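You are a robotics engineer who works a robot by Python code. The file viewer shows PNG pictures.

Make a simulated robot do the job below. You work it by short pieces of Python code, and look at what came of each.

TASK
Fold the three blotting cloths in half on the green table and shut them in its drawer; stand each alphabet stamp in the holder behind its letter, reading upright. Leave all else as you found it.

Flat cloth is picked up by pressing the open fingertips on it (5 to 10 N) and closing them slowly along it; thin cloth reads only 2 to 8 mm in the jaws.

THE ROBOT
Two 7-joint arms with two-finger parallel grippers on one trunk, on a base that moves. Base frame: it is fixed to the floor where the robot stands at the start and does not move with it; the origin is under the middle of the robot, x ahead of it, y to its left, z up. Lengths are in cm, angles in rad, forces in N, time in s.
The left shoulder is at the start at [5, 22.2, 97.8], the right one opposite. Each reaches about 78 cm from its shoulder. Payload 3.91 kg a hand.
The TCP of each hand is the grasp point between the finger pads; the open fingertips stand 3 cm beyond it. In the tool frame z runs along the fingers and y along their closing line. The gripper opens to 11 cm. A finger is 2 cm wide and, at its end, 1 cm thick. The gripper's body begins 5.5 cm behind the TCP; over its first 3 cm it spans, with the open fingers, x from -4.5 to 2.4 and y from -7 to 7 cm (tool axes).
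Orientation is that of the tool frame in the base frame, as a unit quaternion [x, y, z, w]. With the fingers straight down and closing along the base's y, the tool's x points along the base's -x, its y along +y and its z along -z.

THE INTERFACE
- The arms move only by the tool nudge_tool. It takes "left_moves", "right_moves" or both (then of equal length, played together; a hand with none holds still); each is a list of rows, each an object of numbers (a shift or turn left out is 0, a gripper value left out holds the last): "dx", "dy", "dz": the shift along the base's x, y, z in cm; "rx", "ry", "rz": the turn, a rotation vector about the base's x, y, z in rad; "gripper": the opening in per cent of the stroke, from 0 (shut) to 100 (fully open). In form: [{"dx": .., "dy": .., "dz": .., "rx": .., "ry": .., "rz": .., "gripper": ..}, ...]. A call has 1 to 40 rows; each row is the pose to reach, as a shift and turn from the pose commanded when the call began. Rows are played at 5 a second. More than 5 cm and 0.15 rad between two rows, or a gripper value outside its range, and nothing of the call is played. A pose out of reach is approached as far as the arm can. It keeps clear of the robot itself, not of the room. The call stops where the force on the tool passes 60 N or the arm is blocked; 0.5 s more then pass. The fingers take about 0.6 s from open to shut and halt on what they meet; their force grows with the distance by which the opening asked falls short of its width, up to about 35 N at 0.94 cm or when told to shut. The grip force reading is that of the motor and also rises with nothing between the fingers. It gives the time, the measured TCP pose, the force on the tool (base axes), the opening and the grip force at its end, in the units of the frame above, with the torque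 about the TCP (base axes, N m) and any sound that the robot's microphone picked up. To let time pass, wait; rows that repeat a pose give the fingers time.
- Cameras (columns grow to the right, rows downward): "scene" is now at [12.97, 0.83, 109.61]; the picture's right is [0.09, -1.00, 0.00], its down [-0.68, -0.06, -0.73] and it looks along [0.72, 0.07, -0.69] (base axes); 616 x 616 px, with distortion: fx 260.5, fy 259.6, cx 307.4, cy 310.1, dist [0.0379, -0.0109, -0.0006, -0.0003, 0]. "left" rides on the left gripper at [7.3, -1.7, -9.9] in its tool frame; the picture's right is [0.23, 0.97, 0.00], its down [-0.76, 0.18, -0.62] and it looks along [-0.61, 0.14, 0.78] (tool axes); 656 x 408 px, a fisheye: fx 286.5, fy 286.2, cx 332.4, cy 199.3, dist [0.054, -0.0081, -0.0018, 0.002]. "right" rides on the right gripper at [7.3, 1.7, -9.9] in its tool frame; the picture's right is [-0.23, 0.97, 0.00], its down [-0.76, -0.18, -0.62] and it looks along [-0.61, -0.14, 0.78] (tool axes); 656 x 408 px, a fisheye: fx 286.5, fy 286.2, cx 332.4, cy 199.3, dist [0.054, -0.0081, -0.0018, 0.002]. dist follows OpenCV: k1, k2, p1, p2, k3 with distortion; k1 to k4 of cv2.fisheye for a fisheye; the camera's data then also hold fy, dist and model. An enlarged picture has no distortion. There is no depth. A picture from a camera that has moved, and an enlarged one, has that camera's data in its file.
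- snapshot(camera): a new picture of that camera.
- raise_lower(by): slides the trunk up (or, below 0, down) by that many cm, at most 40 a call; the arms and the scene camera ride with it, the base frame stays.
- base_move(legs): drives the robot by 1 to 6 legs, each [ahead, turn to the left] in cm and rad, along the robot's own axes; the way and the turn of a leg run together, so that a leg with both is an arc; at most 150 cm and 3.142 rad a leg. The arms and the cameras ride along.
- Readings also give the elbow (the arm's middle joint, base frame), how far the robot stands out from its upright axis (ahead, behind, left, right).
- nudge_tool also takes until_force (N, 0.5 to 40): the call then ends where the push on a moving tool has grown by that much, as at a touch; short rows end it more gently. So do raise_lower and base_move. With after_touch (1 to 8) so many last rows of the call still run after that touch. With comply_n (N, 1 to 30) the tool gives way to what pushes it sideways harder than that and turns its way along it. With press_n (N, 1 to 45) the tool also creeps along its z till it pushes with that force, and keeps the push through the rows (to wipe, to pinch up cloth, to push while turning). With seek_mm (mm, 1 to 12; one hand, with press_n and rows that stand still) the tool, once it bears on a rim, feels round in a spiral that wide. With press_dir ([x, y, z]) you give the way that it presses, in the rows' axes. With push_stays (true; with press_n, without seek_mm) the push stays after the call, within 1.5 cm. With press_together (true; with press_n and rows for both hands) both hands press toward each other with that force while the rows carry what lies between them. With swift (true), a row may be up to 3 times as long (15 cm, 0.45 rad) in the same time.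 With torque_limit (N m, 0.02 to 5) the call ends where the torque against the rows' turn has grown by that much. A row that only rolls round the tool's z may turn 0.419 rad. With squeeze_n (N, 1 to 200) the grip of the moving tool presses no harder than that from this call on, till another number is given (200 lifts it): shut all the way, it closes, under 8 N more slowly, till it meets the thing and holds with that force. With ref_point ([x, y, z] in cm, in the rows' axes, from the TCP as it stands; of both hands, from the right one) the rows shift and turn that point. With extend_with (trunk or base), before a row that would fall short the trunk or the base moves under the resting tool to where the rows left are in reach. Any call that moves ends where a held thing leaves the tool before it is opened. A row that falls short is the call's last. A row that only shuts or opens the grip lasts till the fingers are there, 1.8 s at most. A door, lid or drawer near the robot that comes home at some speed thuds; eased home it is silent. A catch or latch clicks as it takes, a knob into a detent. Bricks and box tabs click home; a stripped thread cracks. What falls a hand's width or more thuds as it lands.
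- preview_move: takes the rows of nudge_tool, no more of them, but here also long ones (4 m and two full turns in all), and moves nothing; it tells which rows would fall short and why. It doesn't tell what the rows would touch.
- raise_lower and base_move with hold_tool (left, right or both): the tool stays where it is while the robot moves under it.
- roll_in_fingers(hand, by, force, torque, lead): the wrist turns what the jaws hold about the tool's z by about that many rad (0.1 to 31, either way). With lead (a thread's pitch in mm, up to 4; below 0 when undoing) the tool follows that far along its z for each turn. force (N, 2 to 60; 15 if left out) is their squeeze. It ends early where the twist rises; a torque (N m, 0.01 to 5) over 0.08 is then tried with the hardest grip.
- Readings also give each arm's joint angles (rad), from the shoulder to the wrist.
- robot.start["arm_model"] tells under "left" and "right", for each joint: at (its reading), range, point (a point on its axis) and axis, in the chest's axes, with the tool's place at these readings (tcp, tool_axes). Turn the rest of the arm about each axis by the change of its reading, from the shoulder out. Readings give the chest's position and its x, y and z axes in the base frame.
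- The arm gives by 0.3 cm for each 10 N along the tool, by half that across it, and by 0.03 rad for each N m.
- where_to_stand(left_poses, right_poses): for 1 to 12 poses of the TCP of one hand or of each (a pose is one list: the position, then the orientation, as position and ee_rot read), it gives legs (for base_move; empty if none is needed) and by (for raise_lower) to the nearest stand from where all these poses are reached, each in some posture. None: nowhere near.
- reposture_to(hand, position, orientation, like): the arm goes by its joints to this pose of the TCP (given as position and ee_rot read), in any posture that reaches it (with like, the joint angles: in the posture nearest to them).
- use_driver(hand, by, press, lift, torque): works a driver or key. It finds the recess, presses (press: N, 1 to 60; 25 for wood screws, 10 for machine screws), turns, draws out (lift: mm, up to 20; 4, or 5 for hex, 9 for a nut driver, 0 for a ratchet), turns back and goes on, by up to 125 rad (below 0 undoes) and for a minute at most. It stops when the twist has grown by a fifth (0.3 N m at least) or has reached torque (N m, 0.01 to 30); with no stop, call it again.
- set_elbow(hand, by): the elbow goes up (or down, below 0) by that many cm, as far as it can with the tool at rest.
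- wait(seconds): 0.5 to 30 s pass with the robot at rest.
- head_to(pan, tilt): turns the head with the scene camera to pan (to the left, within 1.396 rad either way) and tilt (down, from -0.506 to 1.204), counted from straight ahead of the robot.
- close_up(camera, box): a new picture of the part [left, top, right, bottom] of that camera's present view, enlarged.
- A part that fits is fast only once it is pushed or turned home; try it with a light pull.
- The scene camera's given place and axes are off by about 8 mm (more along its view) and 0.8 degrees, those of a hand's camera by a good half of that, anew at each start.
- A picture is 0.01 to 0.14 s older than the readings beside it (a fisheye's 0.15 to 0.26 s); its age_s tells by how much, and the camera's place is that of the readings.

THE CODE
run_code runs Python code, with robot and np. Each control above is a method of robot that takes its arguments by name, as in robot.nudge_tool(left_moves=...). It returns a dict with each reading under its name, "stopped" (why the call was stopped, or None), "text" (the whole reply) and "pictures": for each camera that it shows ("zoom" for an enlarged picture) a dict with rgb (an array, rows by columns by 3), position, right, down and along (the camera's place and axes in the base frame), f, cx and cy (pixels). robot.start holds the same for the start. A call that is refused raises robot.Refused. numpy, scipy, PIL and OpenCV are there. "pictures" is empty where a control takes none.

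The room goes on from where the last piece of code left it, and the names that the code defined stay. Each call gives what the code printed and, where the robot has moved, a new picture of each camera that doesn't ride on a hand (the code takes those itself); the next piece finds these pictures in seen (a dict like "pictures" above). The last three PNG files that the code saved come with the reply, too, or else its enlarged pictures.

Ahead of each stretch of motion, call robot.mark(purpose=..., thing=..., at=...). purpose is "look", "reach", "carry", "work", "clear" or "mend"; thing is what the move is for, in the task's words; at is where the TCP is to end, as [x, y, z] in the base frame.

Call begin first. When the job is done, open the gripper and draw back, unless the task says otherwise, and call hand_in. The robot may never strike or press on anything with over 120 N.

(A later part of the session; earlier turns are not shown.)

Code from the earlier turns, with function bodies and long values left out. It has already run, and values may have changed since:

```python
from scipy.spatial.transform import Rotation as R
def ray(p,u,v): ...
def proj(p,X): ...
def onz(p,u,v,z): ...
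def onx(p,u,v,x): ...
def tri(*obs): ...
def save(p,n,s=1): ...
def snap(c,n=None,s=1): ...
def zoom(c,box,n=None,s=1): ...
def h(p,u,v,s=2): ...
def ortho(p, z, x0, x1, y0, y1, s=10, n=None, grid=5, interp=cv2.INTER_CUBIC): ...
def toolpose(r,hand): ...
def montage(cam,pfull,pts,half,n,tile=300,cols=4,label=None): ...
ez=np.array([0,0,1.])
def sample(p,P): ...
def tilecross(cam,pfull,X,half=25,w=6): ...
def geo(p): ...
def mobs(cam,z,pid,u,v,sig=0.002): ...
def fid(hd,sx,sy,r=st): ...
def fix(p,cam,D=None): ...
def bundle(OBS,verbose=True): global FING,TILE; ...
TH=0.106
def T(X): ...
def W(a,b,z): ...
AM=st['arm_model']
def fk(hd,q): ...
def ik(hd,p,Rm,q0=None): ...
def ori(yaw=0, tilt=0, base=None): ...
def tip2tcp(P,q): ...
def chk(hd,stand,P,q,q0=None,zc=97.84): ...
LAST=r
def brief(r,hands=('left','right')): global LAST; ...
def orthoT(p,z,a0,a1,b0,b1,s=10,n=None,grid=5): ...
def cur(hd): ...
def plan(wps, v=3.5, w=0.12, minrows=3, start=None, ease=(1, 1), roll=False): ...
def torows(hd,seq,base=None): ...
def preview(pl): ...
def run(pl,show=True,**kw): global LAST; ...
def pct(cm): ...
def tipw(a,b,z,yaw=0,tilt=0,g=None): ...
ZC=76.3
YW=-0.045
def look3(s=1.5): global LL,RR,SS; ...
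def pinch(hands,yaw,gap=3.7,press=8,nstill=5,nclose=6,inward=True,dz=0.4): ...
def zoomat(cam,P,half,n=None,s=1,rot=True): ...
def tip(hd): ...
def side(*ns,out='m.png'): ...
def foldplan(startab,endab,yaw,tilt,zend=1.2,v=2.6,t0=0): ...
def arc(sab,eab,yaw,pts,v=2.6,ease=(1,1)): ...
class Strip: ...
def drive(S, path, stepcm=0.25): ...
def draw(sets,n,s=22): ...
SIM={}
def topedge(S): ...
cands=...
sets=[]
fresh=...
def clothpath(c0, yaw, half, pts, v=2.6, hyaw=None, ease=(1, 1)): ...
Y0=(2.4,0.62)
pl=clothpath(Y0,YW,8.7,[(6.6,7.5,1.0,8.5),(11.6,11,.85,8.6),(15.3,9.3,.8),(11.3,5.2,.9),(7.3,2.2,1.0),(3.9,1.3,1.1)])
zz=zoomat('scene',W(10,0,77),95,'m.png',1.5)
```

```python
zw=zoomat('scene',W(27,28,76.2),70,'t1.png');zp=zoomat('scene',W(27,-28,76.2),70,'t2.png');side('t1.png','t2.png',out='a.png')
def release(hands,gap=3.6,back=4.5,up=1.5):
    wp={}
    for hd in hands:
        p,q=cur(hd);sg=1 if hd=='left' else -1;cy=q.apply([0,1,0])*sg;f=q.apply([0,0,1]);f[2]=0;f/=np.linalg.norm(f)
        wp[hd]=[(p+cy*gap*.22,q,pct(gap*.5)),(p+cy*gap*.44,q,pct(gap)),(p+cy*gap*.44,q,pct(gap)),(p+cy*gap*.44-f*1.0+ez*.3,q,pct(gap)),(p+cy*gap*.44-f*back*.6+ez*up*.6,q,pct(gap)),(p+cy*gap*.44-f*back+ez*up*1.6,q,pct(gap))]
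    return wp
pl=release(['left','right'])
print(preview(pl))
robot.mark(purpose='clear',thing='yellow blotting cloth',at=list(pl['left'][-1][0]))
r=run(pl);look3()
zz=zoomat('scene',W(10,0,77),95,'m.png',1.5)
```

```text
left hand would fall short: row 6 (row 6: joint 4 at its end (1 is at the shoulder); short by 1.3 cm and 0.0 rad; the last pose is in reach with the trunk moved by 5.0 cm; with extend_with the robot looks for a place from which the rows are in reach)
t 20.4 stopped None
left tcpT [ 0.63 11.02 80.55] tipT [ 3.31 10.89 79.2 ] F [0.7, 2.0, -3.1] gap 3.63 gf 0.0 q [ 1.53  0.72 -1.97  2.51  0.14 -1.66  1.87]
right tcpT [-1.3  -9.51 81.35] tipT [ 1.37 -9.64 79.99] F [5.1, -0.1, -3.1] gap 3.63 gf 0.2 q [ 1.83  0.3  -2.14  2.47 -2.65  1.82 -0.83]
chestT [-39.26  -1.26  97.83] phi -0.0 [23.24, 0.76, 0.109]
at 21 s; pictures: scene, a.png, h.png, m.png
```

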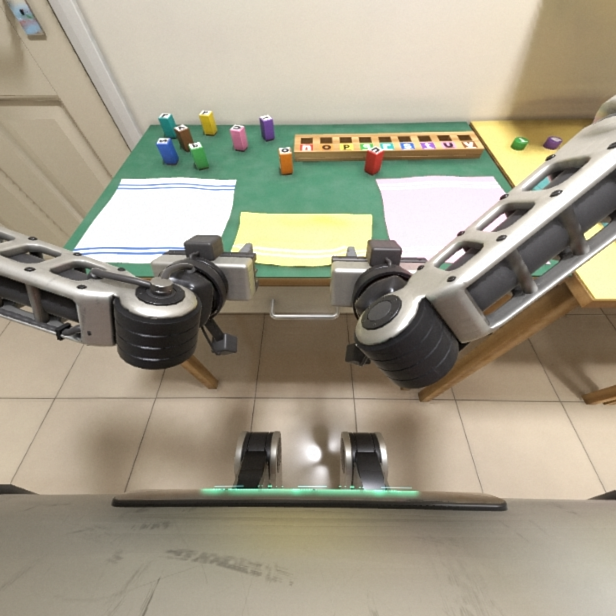

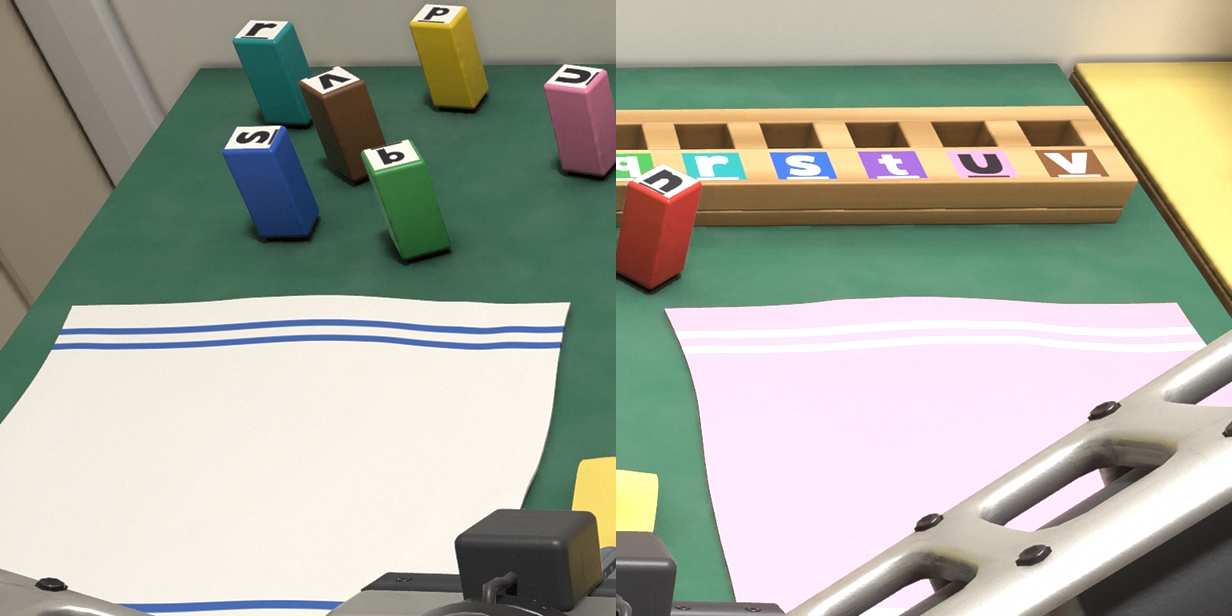

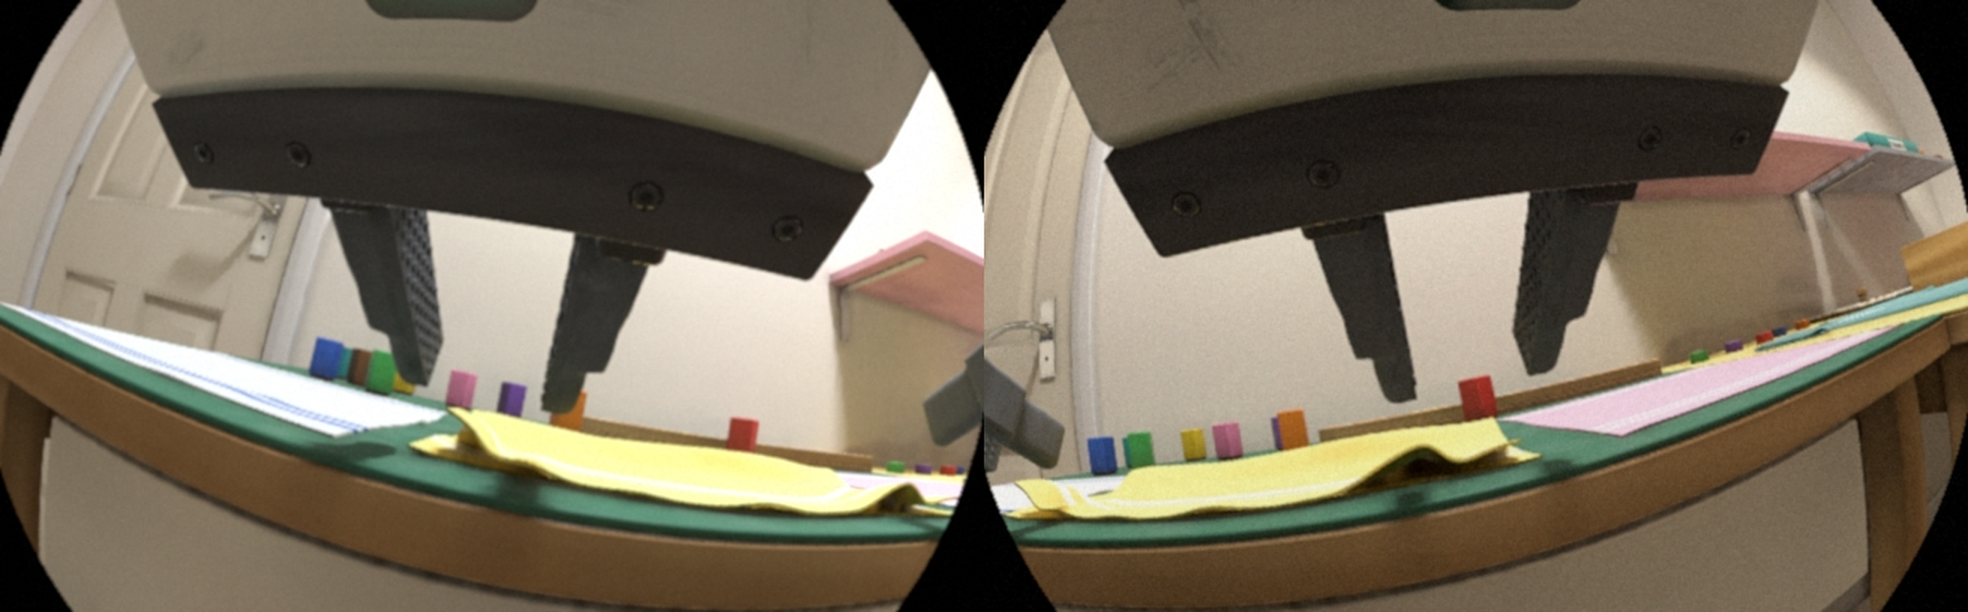

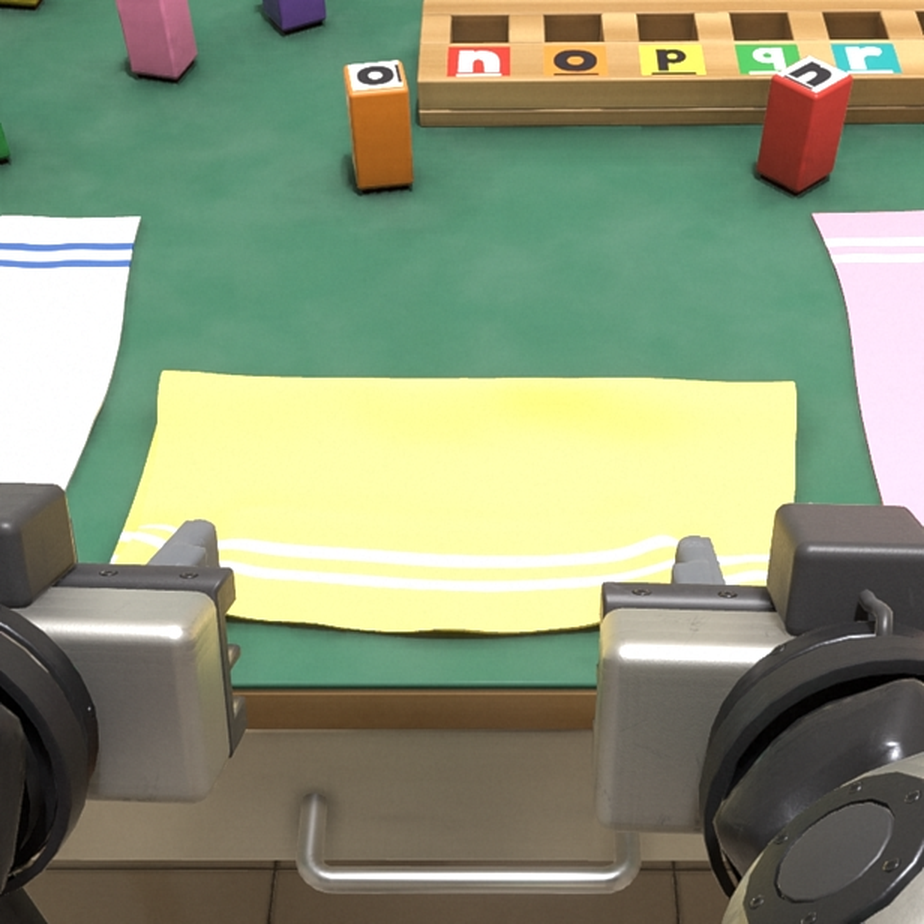

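```python
for n,p,u,v in(('wFL',zw,72,306),('wFR',zw,570,303),('w',zw,150,305),('w',zw,500,304),('pFL',zp,665-616,309),('pFR',zp,1176-616,303),('p',zp,740-616,308),('p',zp,1100-616,304)):
    print(n,T(onz(p,u,v,76.25)))
def test(stand,bc,tl,t0=0.0,hy={'left':0,'right':0},zc=97.84,verbose=True):
    worst=0
    for hd,sg in(('left',1),('right',-1)):
        q0=None;rg=np.array(AM[hd]['range'])
        for a,z,t,hb in((26.3,76.2,t0,9.5),(26.3,76.2,t0,8.2),(17,84,.5,8.4),(6.3,77.5,tl,8.7),(3.5,79.5,tl,10.3)):
            q=ori(hy[hd],t);q0,e,pts=chk(hd,stand,tip2tcp(W(a,bc+sg*hb,z),q),q,q0,zc);worst=max(worst,e)
            if verbose: print(hd,a,t,q0,round(e,2),'elbow',pts[3],'wrist',pts[5])
    return worst
test((-26.5,.7,.3),27.7,.85);print()
test((-28,5,.35),27.7,.85)
```

```text
wFL [27.25 39.92 76.25]
wFR [27.21 15.05 76.25]
w [27.29 36.02 76.25]
w [27.16 18.51 76.25]
pFL [ 27.1  -15.18  76.25]
pFR [ 27.31 -39.94  76.25]
p [ 27.14 -18.83  76.25]
p [ 27.27 -36.27  76.25]
left 26.3 0.0 [ 1.6   0.3  -1.64  0.71  1.63 -1.55  0.11] 0.0 elbow [34.05 29.    0.73] wrist [61.22 19.27  0.36]
left 26.3 0.0 [ 1.6   0.29 -1.64  0.75  1.63 -1.55  0.15] 0.0 elbow [34.08 28.85  0.76] wrist [60.84 18.03  0.36]
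left 17 0.5 [ 1.65  0.98 -1.49  1.9   1.36 -1.29  0.65] 0.0 elbow [23.26 45.76  1.62] wrist [41.94 24.09  5.46]
left 6.3 0.85 [ 1.4   1.51 -1.67  2.47  0.65 -0.82  1.01] 0.0 elbow [ 8.72 51.81 -0.84] wrist [26.09 29.3  -5.82]
left 3.5 0.85 [ 1.49  1.67 -1.67  2.48  0.9  -0.75  0.77] 1.02 elbow [ 4.03 52.04 -0.12] wrist [24.93 32.47 -3.77]
right 26.3 0.0 [ 1.58 -0.05 -1.57  0.77 -1.56  1.57 -2.02] 0.0 elbow [ 34.62 -18.71   0.24] wrist [55.61  1.11  0.36]
right 26.3 0.0 [ 1.58 -0.12 -1.57  0.67 -1.56  1.57 -2.05] 0.0 elbow [ 34.31 -16.7    0.23] wrist [55.99  2.36  0.36]
right 17 0.5 [ 1.76  0.02 -1.59  1.56 -1.86  1.69 -1.32] 0.0 elbow [ 34.26 -20.71   5.61] wrist [36.97  8.03  5.46]
right 6.3 0.85 [ 1.68 -0.28 -1.82  1.83 -2.11  1.91 -0.76] 0.0 elbow [ 32.96 -12.17   2.65] wrist [20.95 12.67 -5.82]
right 3.5 0.85 [ 1.73 -0.3  -1.77  1.93 -2.02  1.98 -0.67] 0.0 elbow [ 32.55 -11.55   4.09] wrist [17.8  11.97 -3.82]

left 26.3 0.0 [ 1.59  0.03 -1.64  0.44  1.64 -1.56  0.06] 0.0 elbow [34.81 21.22  0.51] wrist [62.04 11.63  0.36]
left 26.3 0.0 [ 1.59  0.03 -1.64  0.48  1.64 -1.56  0.1 ] 0.0 elbow [34.81 21.17  0.56] wrist [61.6  10.41  0.36]
left 17 0.5 [ 1.63  0.77 -1.47  1.84  1.32 -1.32  0.74] 0.0 elbow [27.67 41.54  1.6 ] wrist [43.03 17.41  5.46]
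left 6.3 0.85 [ 1.3   1.24 -1.55  2.46  0.58 -1.01  1.13] 0.0 elbow [16.05 49.77 -3.01] wrist [27.46 23.41 -5.82]
left 3.5 0.85 [ 1.58  1.39 -1.75  2.48  0.77 -0.9   1.01] 1.41 elbow [12.34 51.14 -0.31] wrist [27.02 26.51 -3.66]
right 26.3 0.0 [ 1.58  0.2  -1.57  1.02 -1.57  1.58 -1.96] 0.0 elbow [ 34.58 -26.08   0.18] wrist [55.53 -6.22  0.36]
right 26.3 0.0 [ 1.58  0.15 -1.57  0.96 -1.57  1.58 -1.98] 0.0 elbow [ 34.74 -24.55   0.18] wrist [55.98 -5.    0.36]
right 17 0.5 [ 1.75  0.23 -1.58  1.76 -1.88  1.71 -1.3 ] 0.0 elbow [ 33.98 -27.06   5.18] wrist [37.26  1.62  5.46]
right 6.3 0.85 [ 1.65 -0.09 -1.82  2.04 -2.15  1.98 -0.71] 0.0 elbow [ 34.41 -17.59   1.88] wrist [21.49  7.05 -5.82]
right 3.5 0.85 [ 1.77 -0.14 -1.81  2.13 -1.98  1.98 -0.57] 0.0 elbow [ 33.71 -16.13   5.34] wrist [18.31  6.51 -3.82]
at 21 s; pictures: none, as the robot has not moved
```

```python
def stand():
    c=T(np.array(LAST['chest position']));ax=np.array(LAST['chest axes']);return np.array([c[0],c[1],np.arctan2(ax[0][1],ax[0][0])-TH])
def before(pose,target,now=None):
    # pose wanted after the drive to stand `target` -> the pose to take now
    now=stand() if now is None else now;P,q,g=pose
    Rd=R.from_rotvec([0,0,now[2]-target[2]])
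    return (W(now[0],now[1],0)+Rd.apply(P-W(target[0],target[1],0)),Rd*q,g)
def go(pl,**kw):
    t=preview(pl)
    if 'every row is in reach' not in t: raise RuntimeError(t)
    return run(pl,**kw)
tg=(-26.5,.67,.3)
wl=before(tipw(21,37,83,0,0.1),tg);wr=before(tipw(21,18,83,0,0.1),tg)
pl=plan({'left':[tipw(6,13.5,82.5,-.08,.75),wl],'right':[tipw(4,-6,82.5,-.08,.75),wr]})
robot.mark(purpose='reach',thing='white blotting cloth',at=list(W(26.3,37,80)))
r=go(pl)
r=robot.base_move(legs=[[13,.3]]);brief(r)
look3()
```

```text
t 23.5 stopped None
left tcpT [16.54 19.44 85.95] tipT [16.83 19.37 82.96] F [-1.2, 1.7, 0.1] gap 3.63 gf 0.1 q [ 1.78  0.6  -1.7   1.27  1.7  -1.53  0.36]
right tcpT [10.9   1.36 85.98] tipT [11.19  1.27 83.  ] F [1.9, 0.3, -3.8] gap 3.63 gf 0.0 q [ 1.8   0.06 -1.67  1.19 -1.43  1.56 -1.72]
chestT [-39.27  -1.27  97.9 ] phi -0.0 [23.24, 0.76, 0.109]
t 25.1 stopped None
left tcpT [20.8  36.72 85.99] tipT [21.1  36.72 83.01] F [0.8, 1.9, 0.6] gap 3.63 gf 0.1 q [ 1.78  0.6  -1.7   1.27  1.7  -1.53  0.37]
right tcpT [20.75 17.79 85.95] tipT [21.05 17.79 82.97] F [0.5, 0.8, -2.4] gap 3.63 gf 0.1 q [ 1.8   0.06 -1.67  1.19 -1.43  1.56 -1.72]
chestT [-26.49   0.67  97.9 ] phi 0.296 [35.78, 3.98, 0.399]
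at 25 s; pictures: scene, h.png
```

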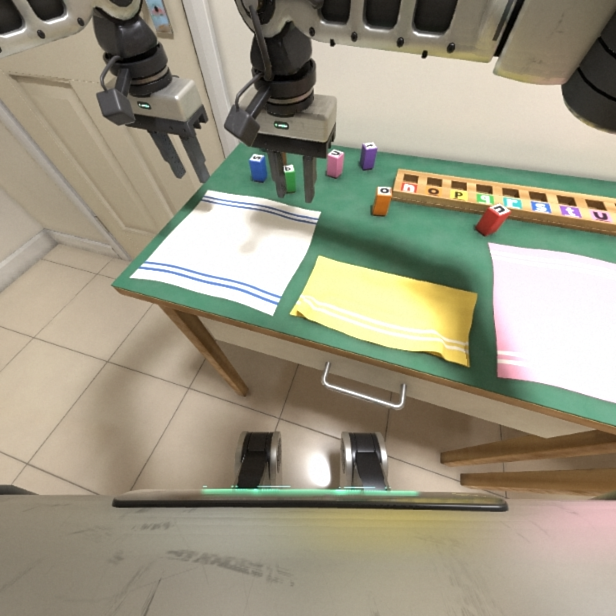

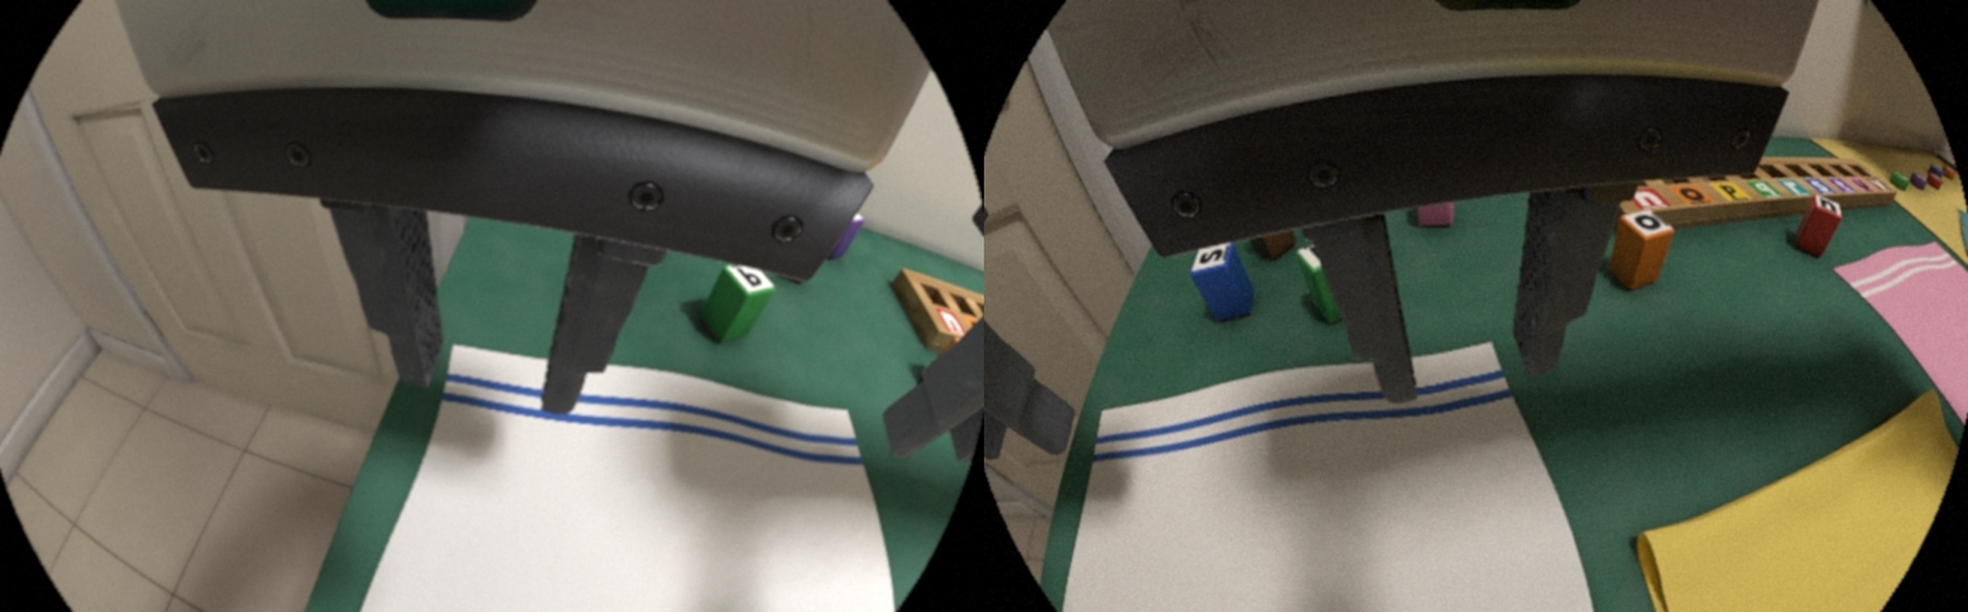

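```python
def hh(p,u,v,right=False,s=1.5):
    u=(u+.5)/s-.5-(656 if right else 0);v=(v+.5)/s-.5
    return (p,655-u,407-v)
X,e=tri(hh(LL,453,346),hh(RR,1103,411,True));print('wFL',T(X),e)
X,e=tri(hh(LL,848,411),hh(RR,1492,344,True),(SS,321,212));print('wFR',T(X),e)
print(T(onz(SS,130,277,76.2)),T(onz(SS,274,315,76.2)))
zz=zoomat('scene',W(8,0,76.5),110,'m.png',1.5)
orthoT(zz,76.5,-2,20,-16,16,30,'a.png',grid=2)
```

```text
wFL [27.33 39.93 76.03] [0.04, 0.04]
wFR [27.25 15.07 76.18] [0.09, 0.16, 0.08]
[ 2.31 40.14 76.2 ] [ 2.37 15.17 76.2 ]
at 25 s; pictures: m.png, a.png
```

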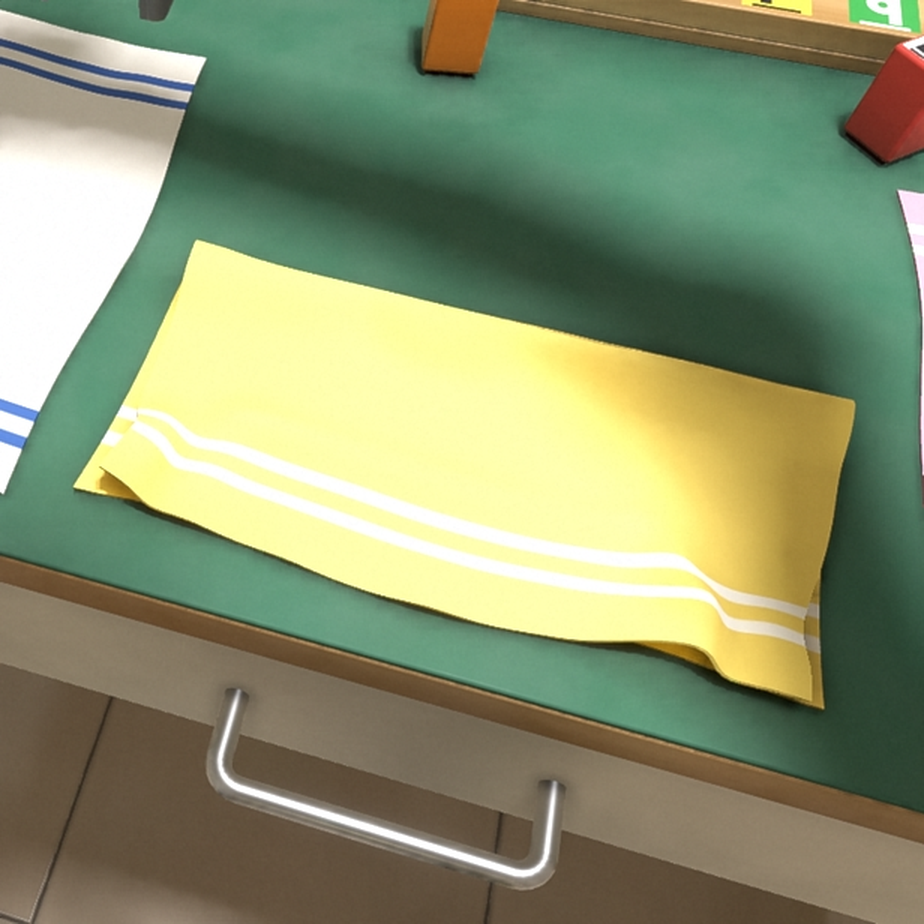

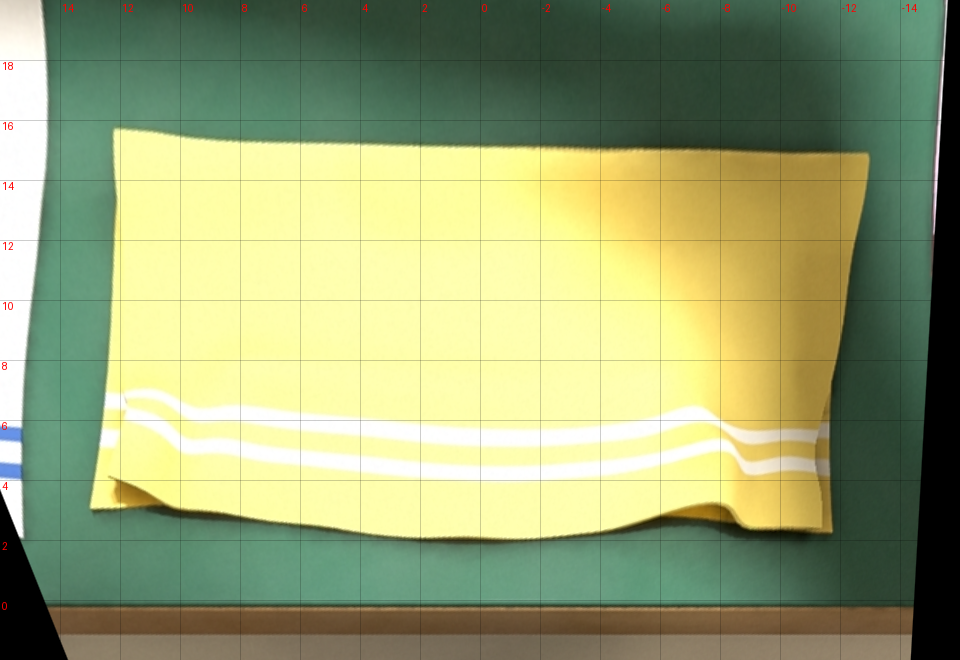

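```python
pl=plan({'left':[tipw(25,37.05,79.5,0,.02),tipw(26.25,37.05,76.8)],'right':[tipw(25,17.95,79.5,0,.02),tipw(26.2,17.95,76.8)]})
robot.mark(purpose='reach',thing='white blotting cloth',at=list(pl['left'][-1][0]))
r=go(pl)
P0={hd:cur(hd) for hd in('left','right')}
robot.mark(purpose='work',thing='white blotting cloth',at=list(W(26.25,35.4,79.1)))
r=pinch(['left','right'],0,gap=3.65,nstill=4)
look3()
zoomat('left',tip('left'),60,'t1.png');zoomat('right',tip('right'),60,'t2.png');side('t1.png','t2.png')
```

```text
t 26.5 stopped None
left tcpT [26.25 37.11 79.79] tipT [26.25 37.11 76.79] F [-0.4, 2.6, 1.6] gap 3.63 gf 0.0 q [ 1.63  0.31 -1.7   0.73  1.69 -1.54  0.12]
right tcpT [26.21 17.99 79.83] tipT [26.21 18.   76.83] F [3.5, 0.2, -1.3] gap 3.63 gf 0.0 q [ 1.64 -0.05 -1.7   0.79 -1.43  1.52 -2.01]
chestT [-26.44   0.67  97.9 ] phi 0.297 [35.83, 4.0, 0.4]
t 29.2 stopped None
left tcpT [26.24 35.74 79.15] tipT [26.27 35.76 76.15] F [-2.6, 6.5, 8.6] gap 0.23 gf 35.2 q [ 1.62  0.3  -1.69  0.78  1.67 -1.52  0.18]
right tcpT [26.3  19.3  79.08] tipT [26.31 19.28 76.08] F [2.6, -5.2, 7.3] gap 0.29 gf 4.0 q [ 1.62 -0.13 -1.7   0.66 -1.44  1.53 -2.06]
chestT [-26.55   0.62  97.91] phi 0.297 [35.83, 4.0, 0.4]
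at 29 s; pictures: scene, h.png, m.png
```

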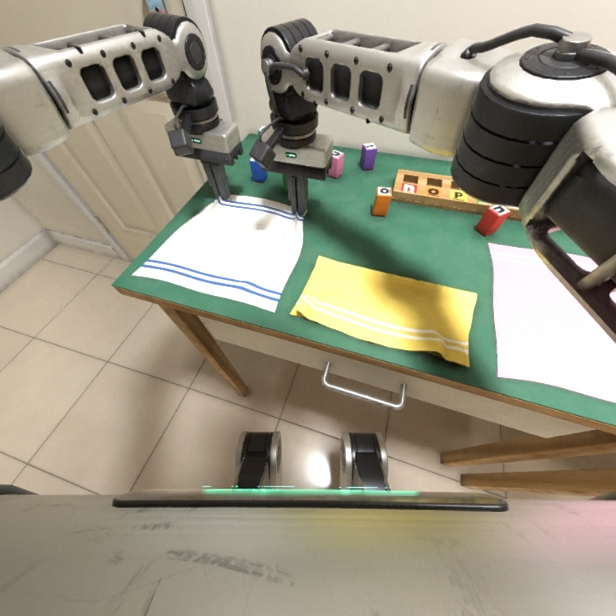

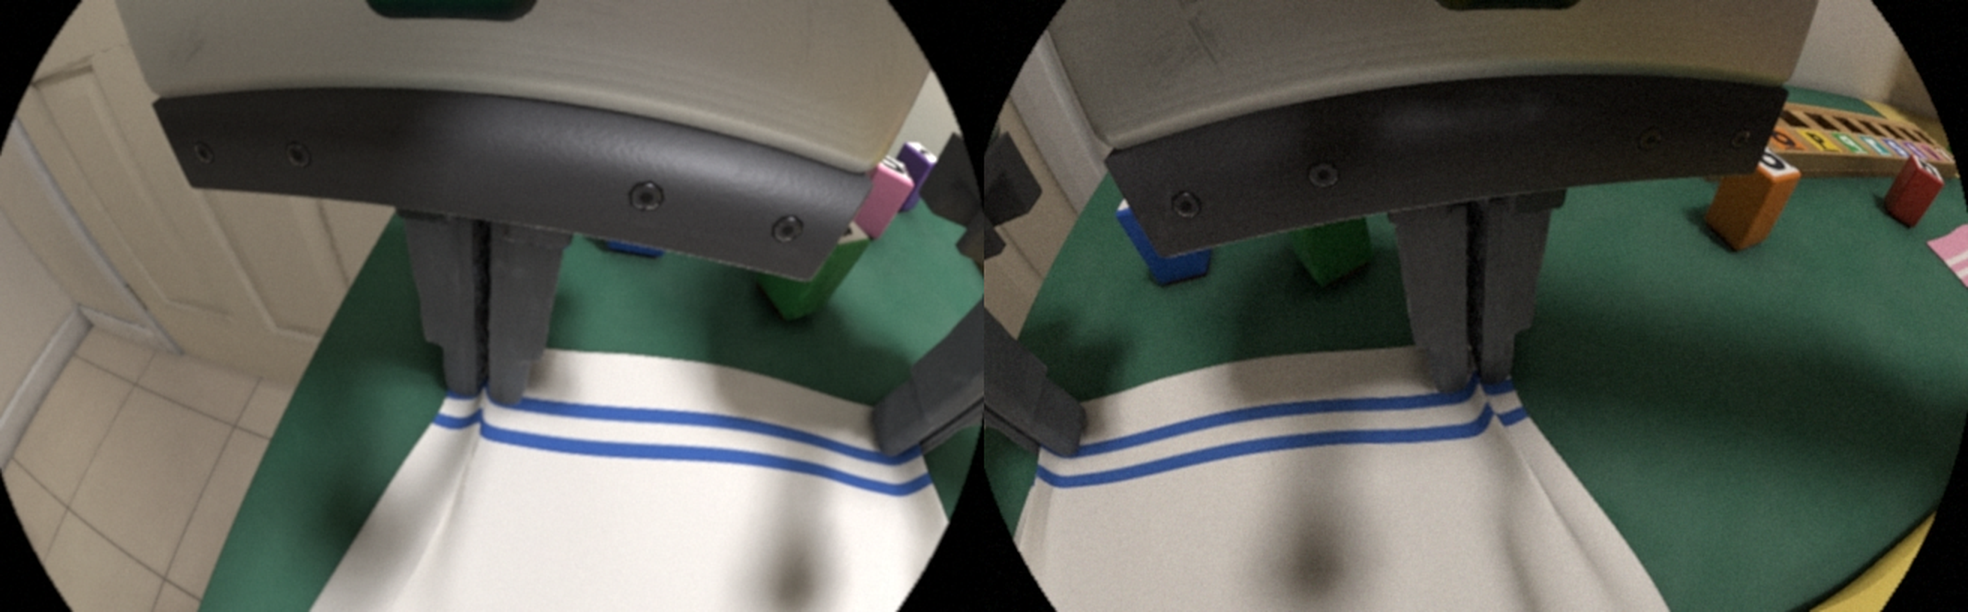

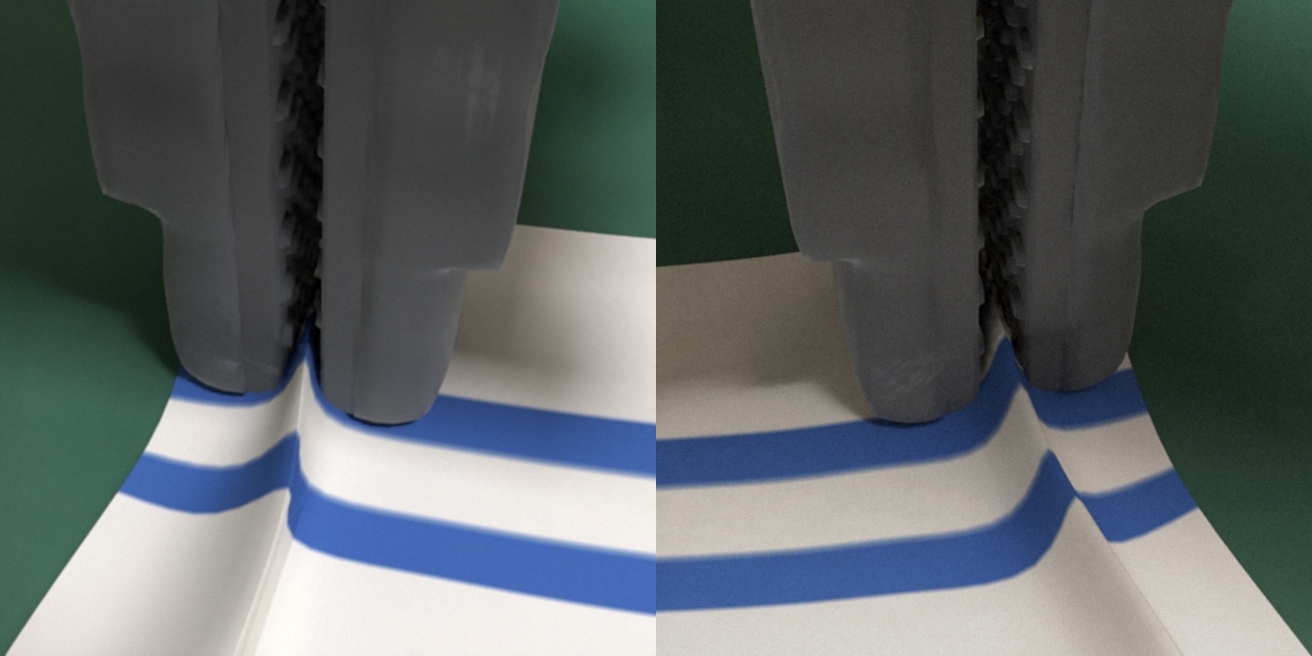

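```python
CMD={}
def cur(hd):
    if hd in CMD and CMD[hd][0] is LAST: return CMD[hd][1]
    return toolpose(LAST,hd)
def afterpinch(P0,gap=3.65):
    for hd in P0:
        p,q=P0[hd];sg=1 if hd=='left' else -1
        c=p-sg*q.apply([0,1,0])*(gap-.4)/2;c[2]=LAST[hd+'_position'][2]-.3;CMD[hd]=(LAST,(c,q))
afterpinch(P0)
W0=(2.33,27.6)
FOLD=[(22.3,2.8,.08,8.2),(18.7,6.3,.3,8.4),(14.8,7.6,.5,8.6),(10.6,4.6,.68),(7.0,2.0,.78),(3.9,1.1,.8)]
pl=clothpath(W0,0,8.7,FOLD)
print(len(pl['left']),preview(pl))
robot.mark(purpose='work',thing='white blotting cloth',at=list(pl['left'][-1][0]))
r=go(pl);look3()
zoomat('left',tip('left'),100,'t1.png');zoomat('right',tip('right'),100,'t2.png');side('t1.png','t2.png')
```

```text
13 every row is in reach
t 32.4 stopped None
left tcpT [ 4.13 36.22 79.35] tipT [ 6.28 36.24 77.26] F [1.0, 0.1, 0.6] gap 0.21 gf 35.0 q [ 1.48  1.49 -1.73  2.46  0.72 -0.88  0.99]
right tcpT [ 4.1  18.88 79.42] tipT [ 6.25 18.88 77.32] F [4.9, 1.0, -2.9] gap 0.27 gf 4.9 q [ 1.9  -0.32 -1.92  1.83 -1.9   1.67 -0.68]
chestT [-26.44   0.67  97.98] phi 0.297 [35.82, 4.05, 0.403]
at 32 s; pictures: scene, h.png, m.png
```

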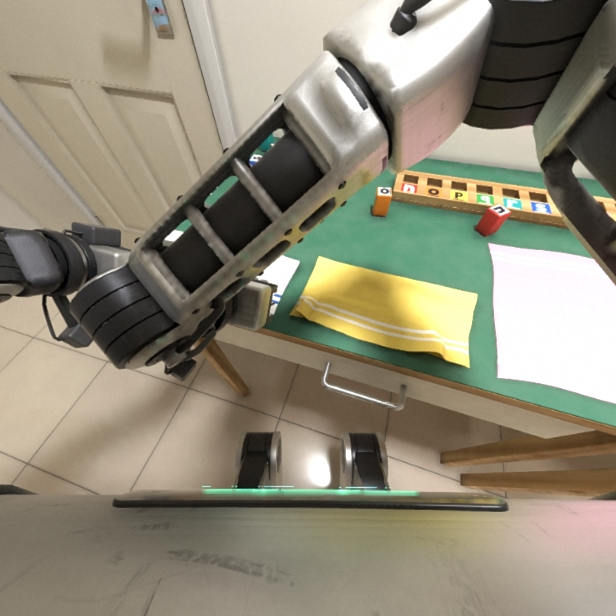

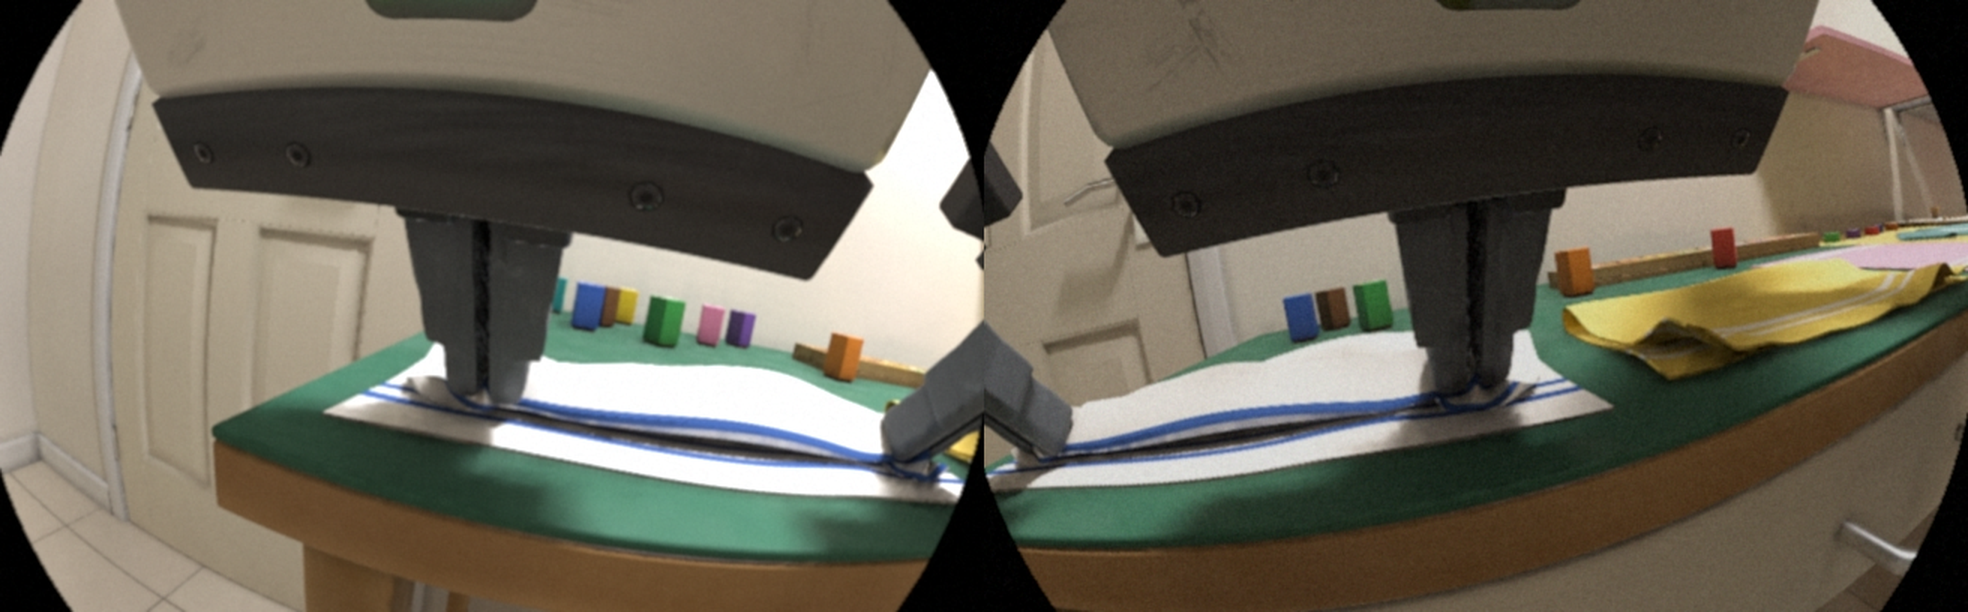

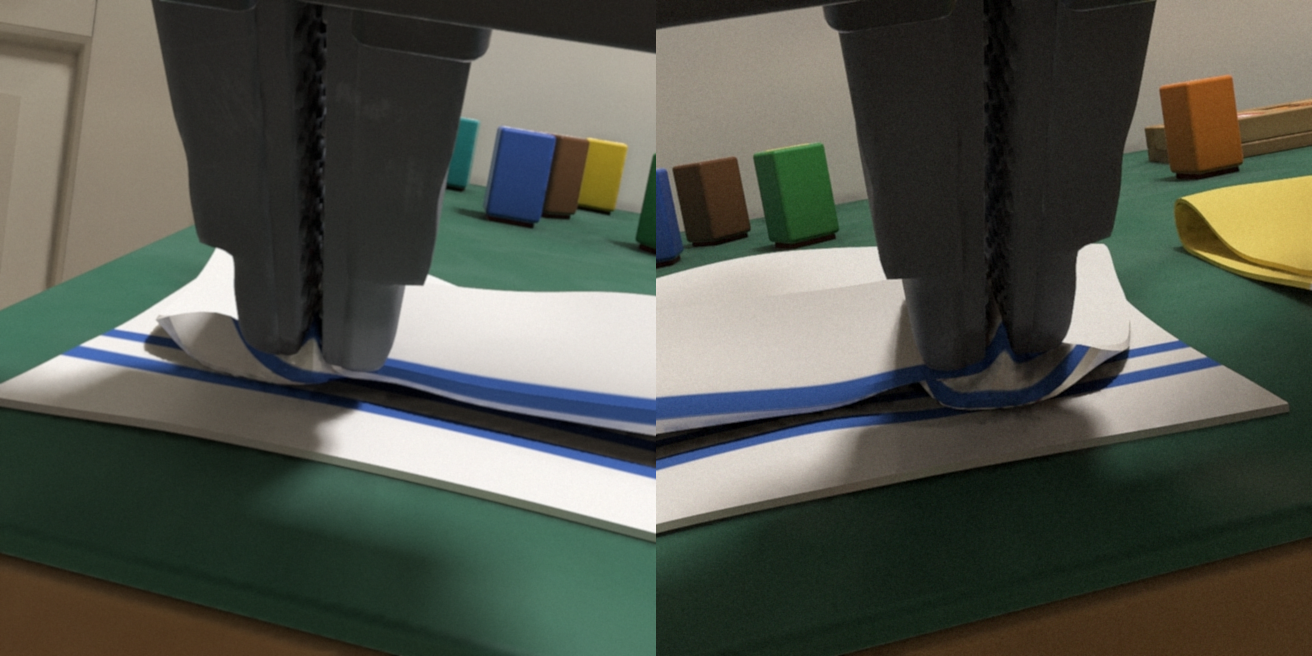

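```python
def release2(hands,gap=3.6):
    wp={}
    for hd in hands:
        p,q=cur(hd);sg=1 if hd=='left' else -1;cy=q.apply([0,1,0]);f=q.apply([0,0,1]);tp=p+3*f;f[2]=0;f/=np.linalg.norm(f);seq=[]
        for o,bk,up,dt,g in((.22,0,0,0,.5),(.44,0,0,0,1),(.44,0,0,0,1),(.44,.9,.3,.04,1),(.44,2.2,1.3,.13,1),(.44,3,3.2,.24,1),(.44,3,5,.33,1)):
            q2=R.from_rotvec(cy*dt)*q
            seq.append((tip2tcp(tp+sg*cy*gap*o-f*bk+ez*up,q2),q2,pct(gap*g)))
        wp[hd]=seq
    return wp
pl=release2(['left','right'])
robot.mark(purpose='clear',thing='white blotting cloth',at=list(pl['left'][-1][0]))
r=go(pl);look3()
test((-26.5,.67,-.3),-27.6,.8,hy={'left':0,'right':-.1});print()
test((-25.5,.3,-.27),-27.6,.8,hy={'left':0,'right':-.1})
```

```text
t 34.3 stopped None
left tcpT [ 1.88 37.82 84.96] tipT [ 3.23 37.82 82.28] F [-0.7, -0.3, -1.0] gap 3.61 gf 0.1 q [ 1.68  1.43 -1.51  2.35  1.41 -1.3   0.66]
right tcpT [ 1.86 17.27 85.  ] tipT [ 3.22 17.28 82.32] F [1.9, 1.7, -2.3] gap 3.57 gf 0.0 q [ 1.92 -0.12 -1.66  1.89 -1.64  1.65 -0.86]
chestT [-26.43   0.67  97.98] phi 0.297 [35.81, 4.05, 0.403]
left 26.3 0.0 [ 1.6  -0.12 -1.64  0.68  1.65 -1.55  1.09] 0.0 elbow [34.32 16.74  0.83] wrist [55.98 -2.32  0.36]
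left 26.3 0.0 [ 1.6  -0.2  -1.64  0.55  1.65 -1.55  1.04] 0.0 elbow [33.79 14.41  0.67] wrist [56.37 -3.57  0.36]
left 17 0.5 [ 1.82 -0.03 -1.66  1.51  1.34 -1.62  1.82] 0.0 elbow [33.83 19.36  7.13] wrist [37.35 -9.24  5.47]
left 6.3 0.8 [ 1.76 -0.3  -1.84  1.78  1.13 -1.8   2.37] 0.0 elbow [32.43 11.47  4.67] wrist [ 22.04 -13.66  -5.01]
left 3.5 0.8 [ 1.79 -0.31 -1.77  1.87  1.19 -1.89  2.44] 0.0 elbow [32.16 11.2   5.58] wrist [ 18.9  -12.96  -3.01]
right 26.3 0.0 [ 1.58  0.3  -1.57  0.67 -1.57  1.58 -2.97] 0.0 elbow [ 34.04 -29.05   0.2 ] wrist [ 61.6  -20.48   0.36]
right 26.3 0.0 [ 1.58  0.3  -1.57  0.71 -1.57  1.58 -2.93] 0.0 elbow [ 34.05 -28.99   0.2 ] wrist [ 61.22 -19.24   0.36]
right 17 0.5 [ 1.6   0.97 -1.42  1.89 -1.83  1.35 -2.41] 0.0 elbow [ 23.33 -45.74   0.81] wrist [ 42.06 -24.27   5.47]
right 6.3 0.8 [ 1.36  1.48 -1.59  2.46 -2.44  0.95 -2.08] 0.0 elbow [  9.67 -51.66  -1.03] wrist [ 26.79 -28.76  -5.01]
right 3.5 0.8 [ 1.16  1.63 -1.31  2.48 -2.25  0.87 -2.25] 0.81 elbow [  5.25 -52.05   0.47] wrist [ 25.45 -31.7   -2.9 ]

left 26.3 0.0 [ 1.61 -0.13 -1.64  0.71  1.65 -1.55  1.12] 0.0 elbow [34.23 16.31  0.88] wrist [54.83 -3.91  0.36]
left 26.3 0.0 [ 1.6  -0.21 -1.64  0.6   1.65 -1.55  1.07] 0.0 elbow [33.71 14.13  0.74] wrist [55.17 -5.17  0.36]
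left 17 0.5 [ 1.82 -0.06 -1.65  1.52  1.35 -1.62  1.83] 0.0 elbow [33.69 18.45  7.27] wrist [ 36.   -10.27   5.47]
left 6.3 0.8 [ 1.77 -0.34 -1.83  1.78  1.14 -1.8   2.39] 0.0 elbow [31.95 10.38  4.89] wrist [ 20.56 -14.23  -5.01]
left 3.5 0.8 [ 1.8  -0.35 -1.76  1.88  1.2  -1.88  2.46] 0.0 elbow [31.65 10.11  5.77] wrist [ 17.44 -13.43  -3.01]
right 26.3 0.0 [ 1.58  0.42 -1.57  0.86 -1.57  1.58 -2.87] 0.0 elbow [ 32.96 -32.61   0.17] wrist [ 59.9  -22.23   0.36]
right 26.3 0.0 [ 1.58  0.42 -1.57  0.89 -1.57  1.58 -2.84] 0.0 elbow [ 33.04 -32.39   0.17] wrist [ 59.55 -20.97   0.36]
right 17 0.5 [ 1.61  1.05 -1.43  1.97 -1.83  1.36 -2.37] 0.0 elbow [ 21.6  -46.99   0.9 ] wrist [ 40.25 -25.43   5.47]
right 6.3 0.8 [ 1.1   1.55 -1.33  2.48 -2.41  0.92 -2.11] 0.85 elbow [  7.49 -51.94  -0.73] wrist [ 25.77 -30.    -4.97]
right 3.5 0.8 [ 0.98  1.73 -1.15  2.48 -2.17  0.78 -2.29] 2.01 elbow [  3.04 -51.89   2.32] wrist [ 24.6  -33.38  -2.75]
at 34 s; pictures: scene, h.png
```

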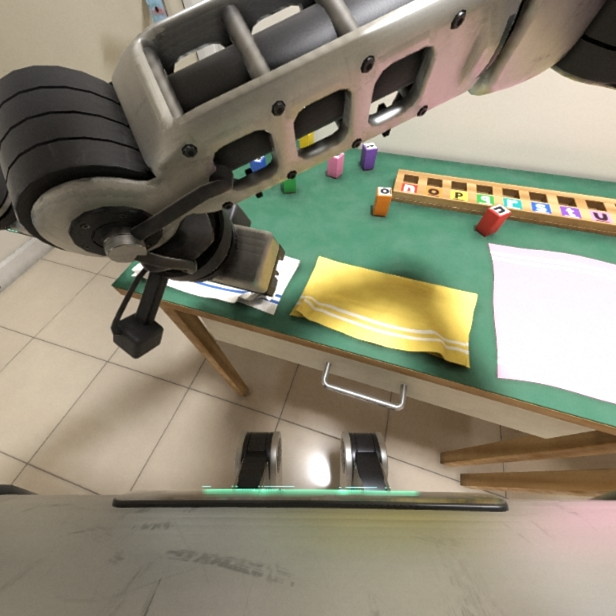

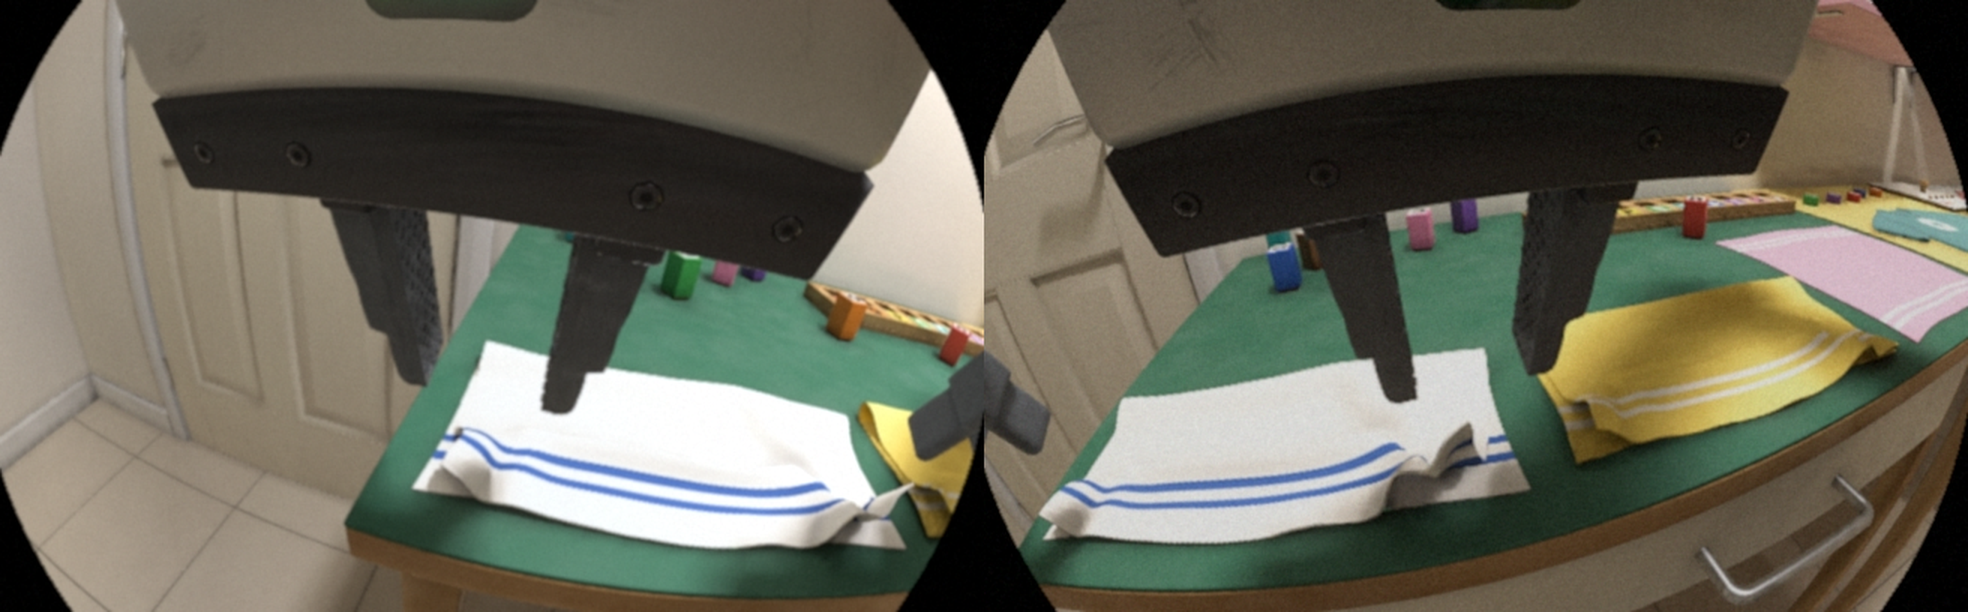

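```python
look3()
za=zoomat('left',W(4,18,77),55,'t1.png');zb=zoomat('right',W(4,18,77),70,'t2.png');side('t1.png','t2.png')
```

```text
at 34 s; pictures: h.png, m.png
```

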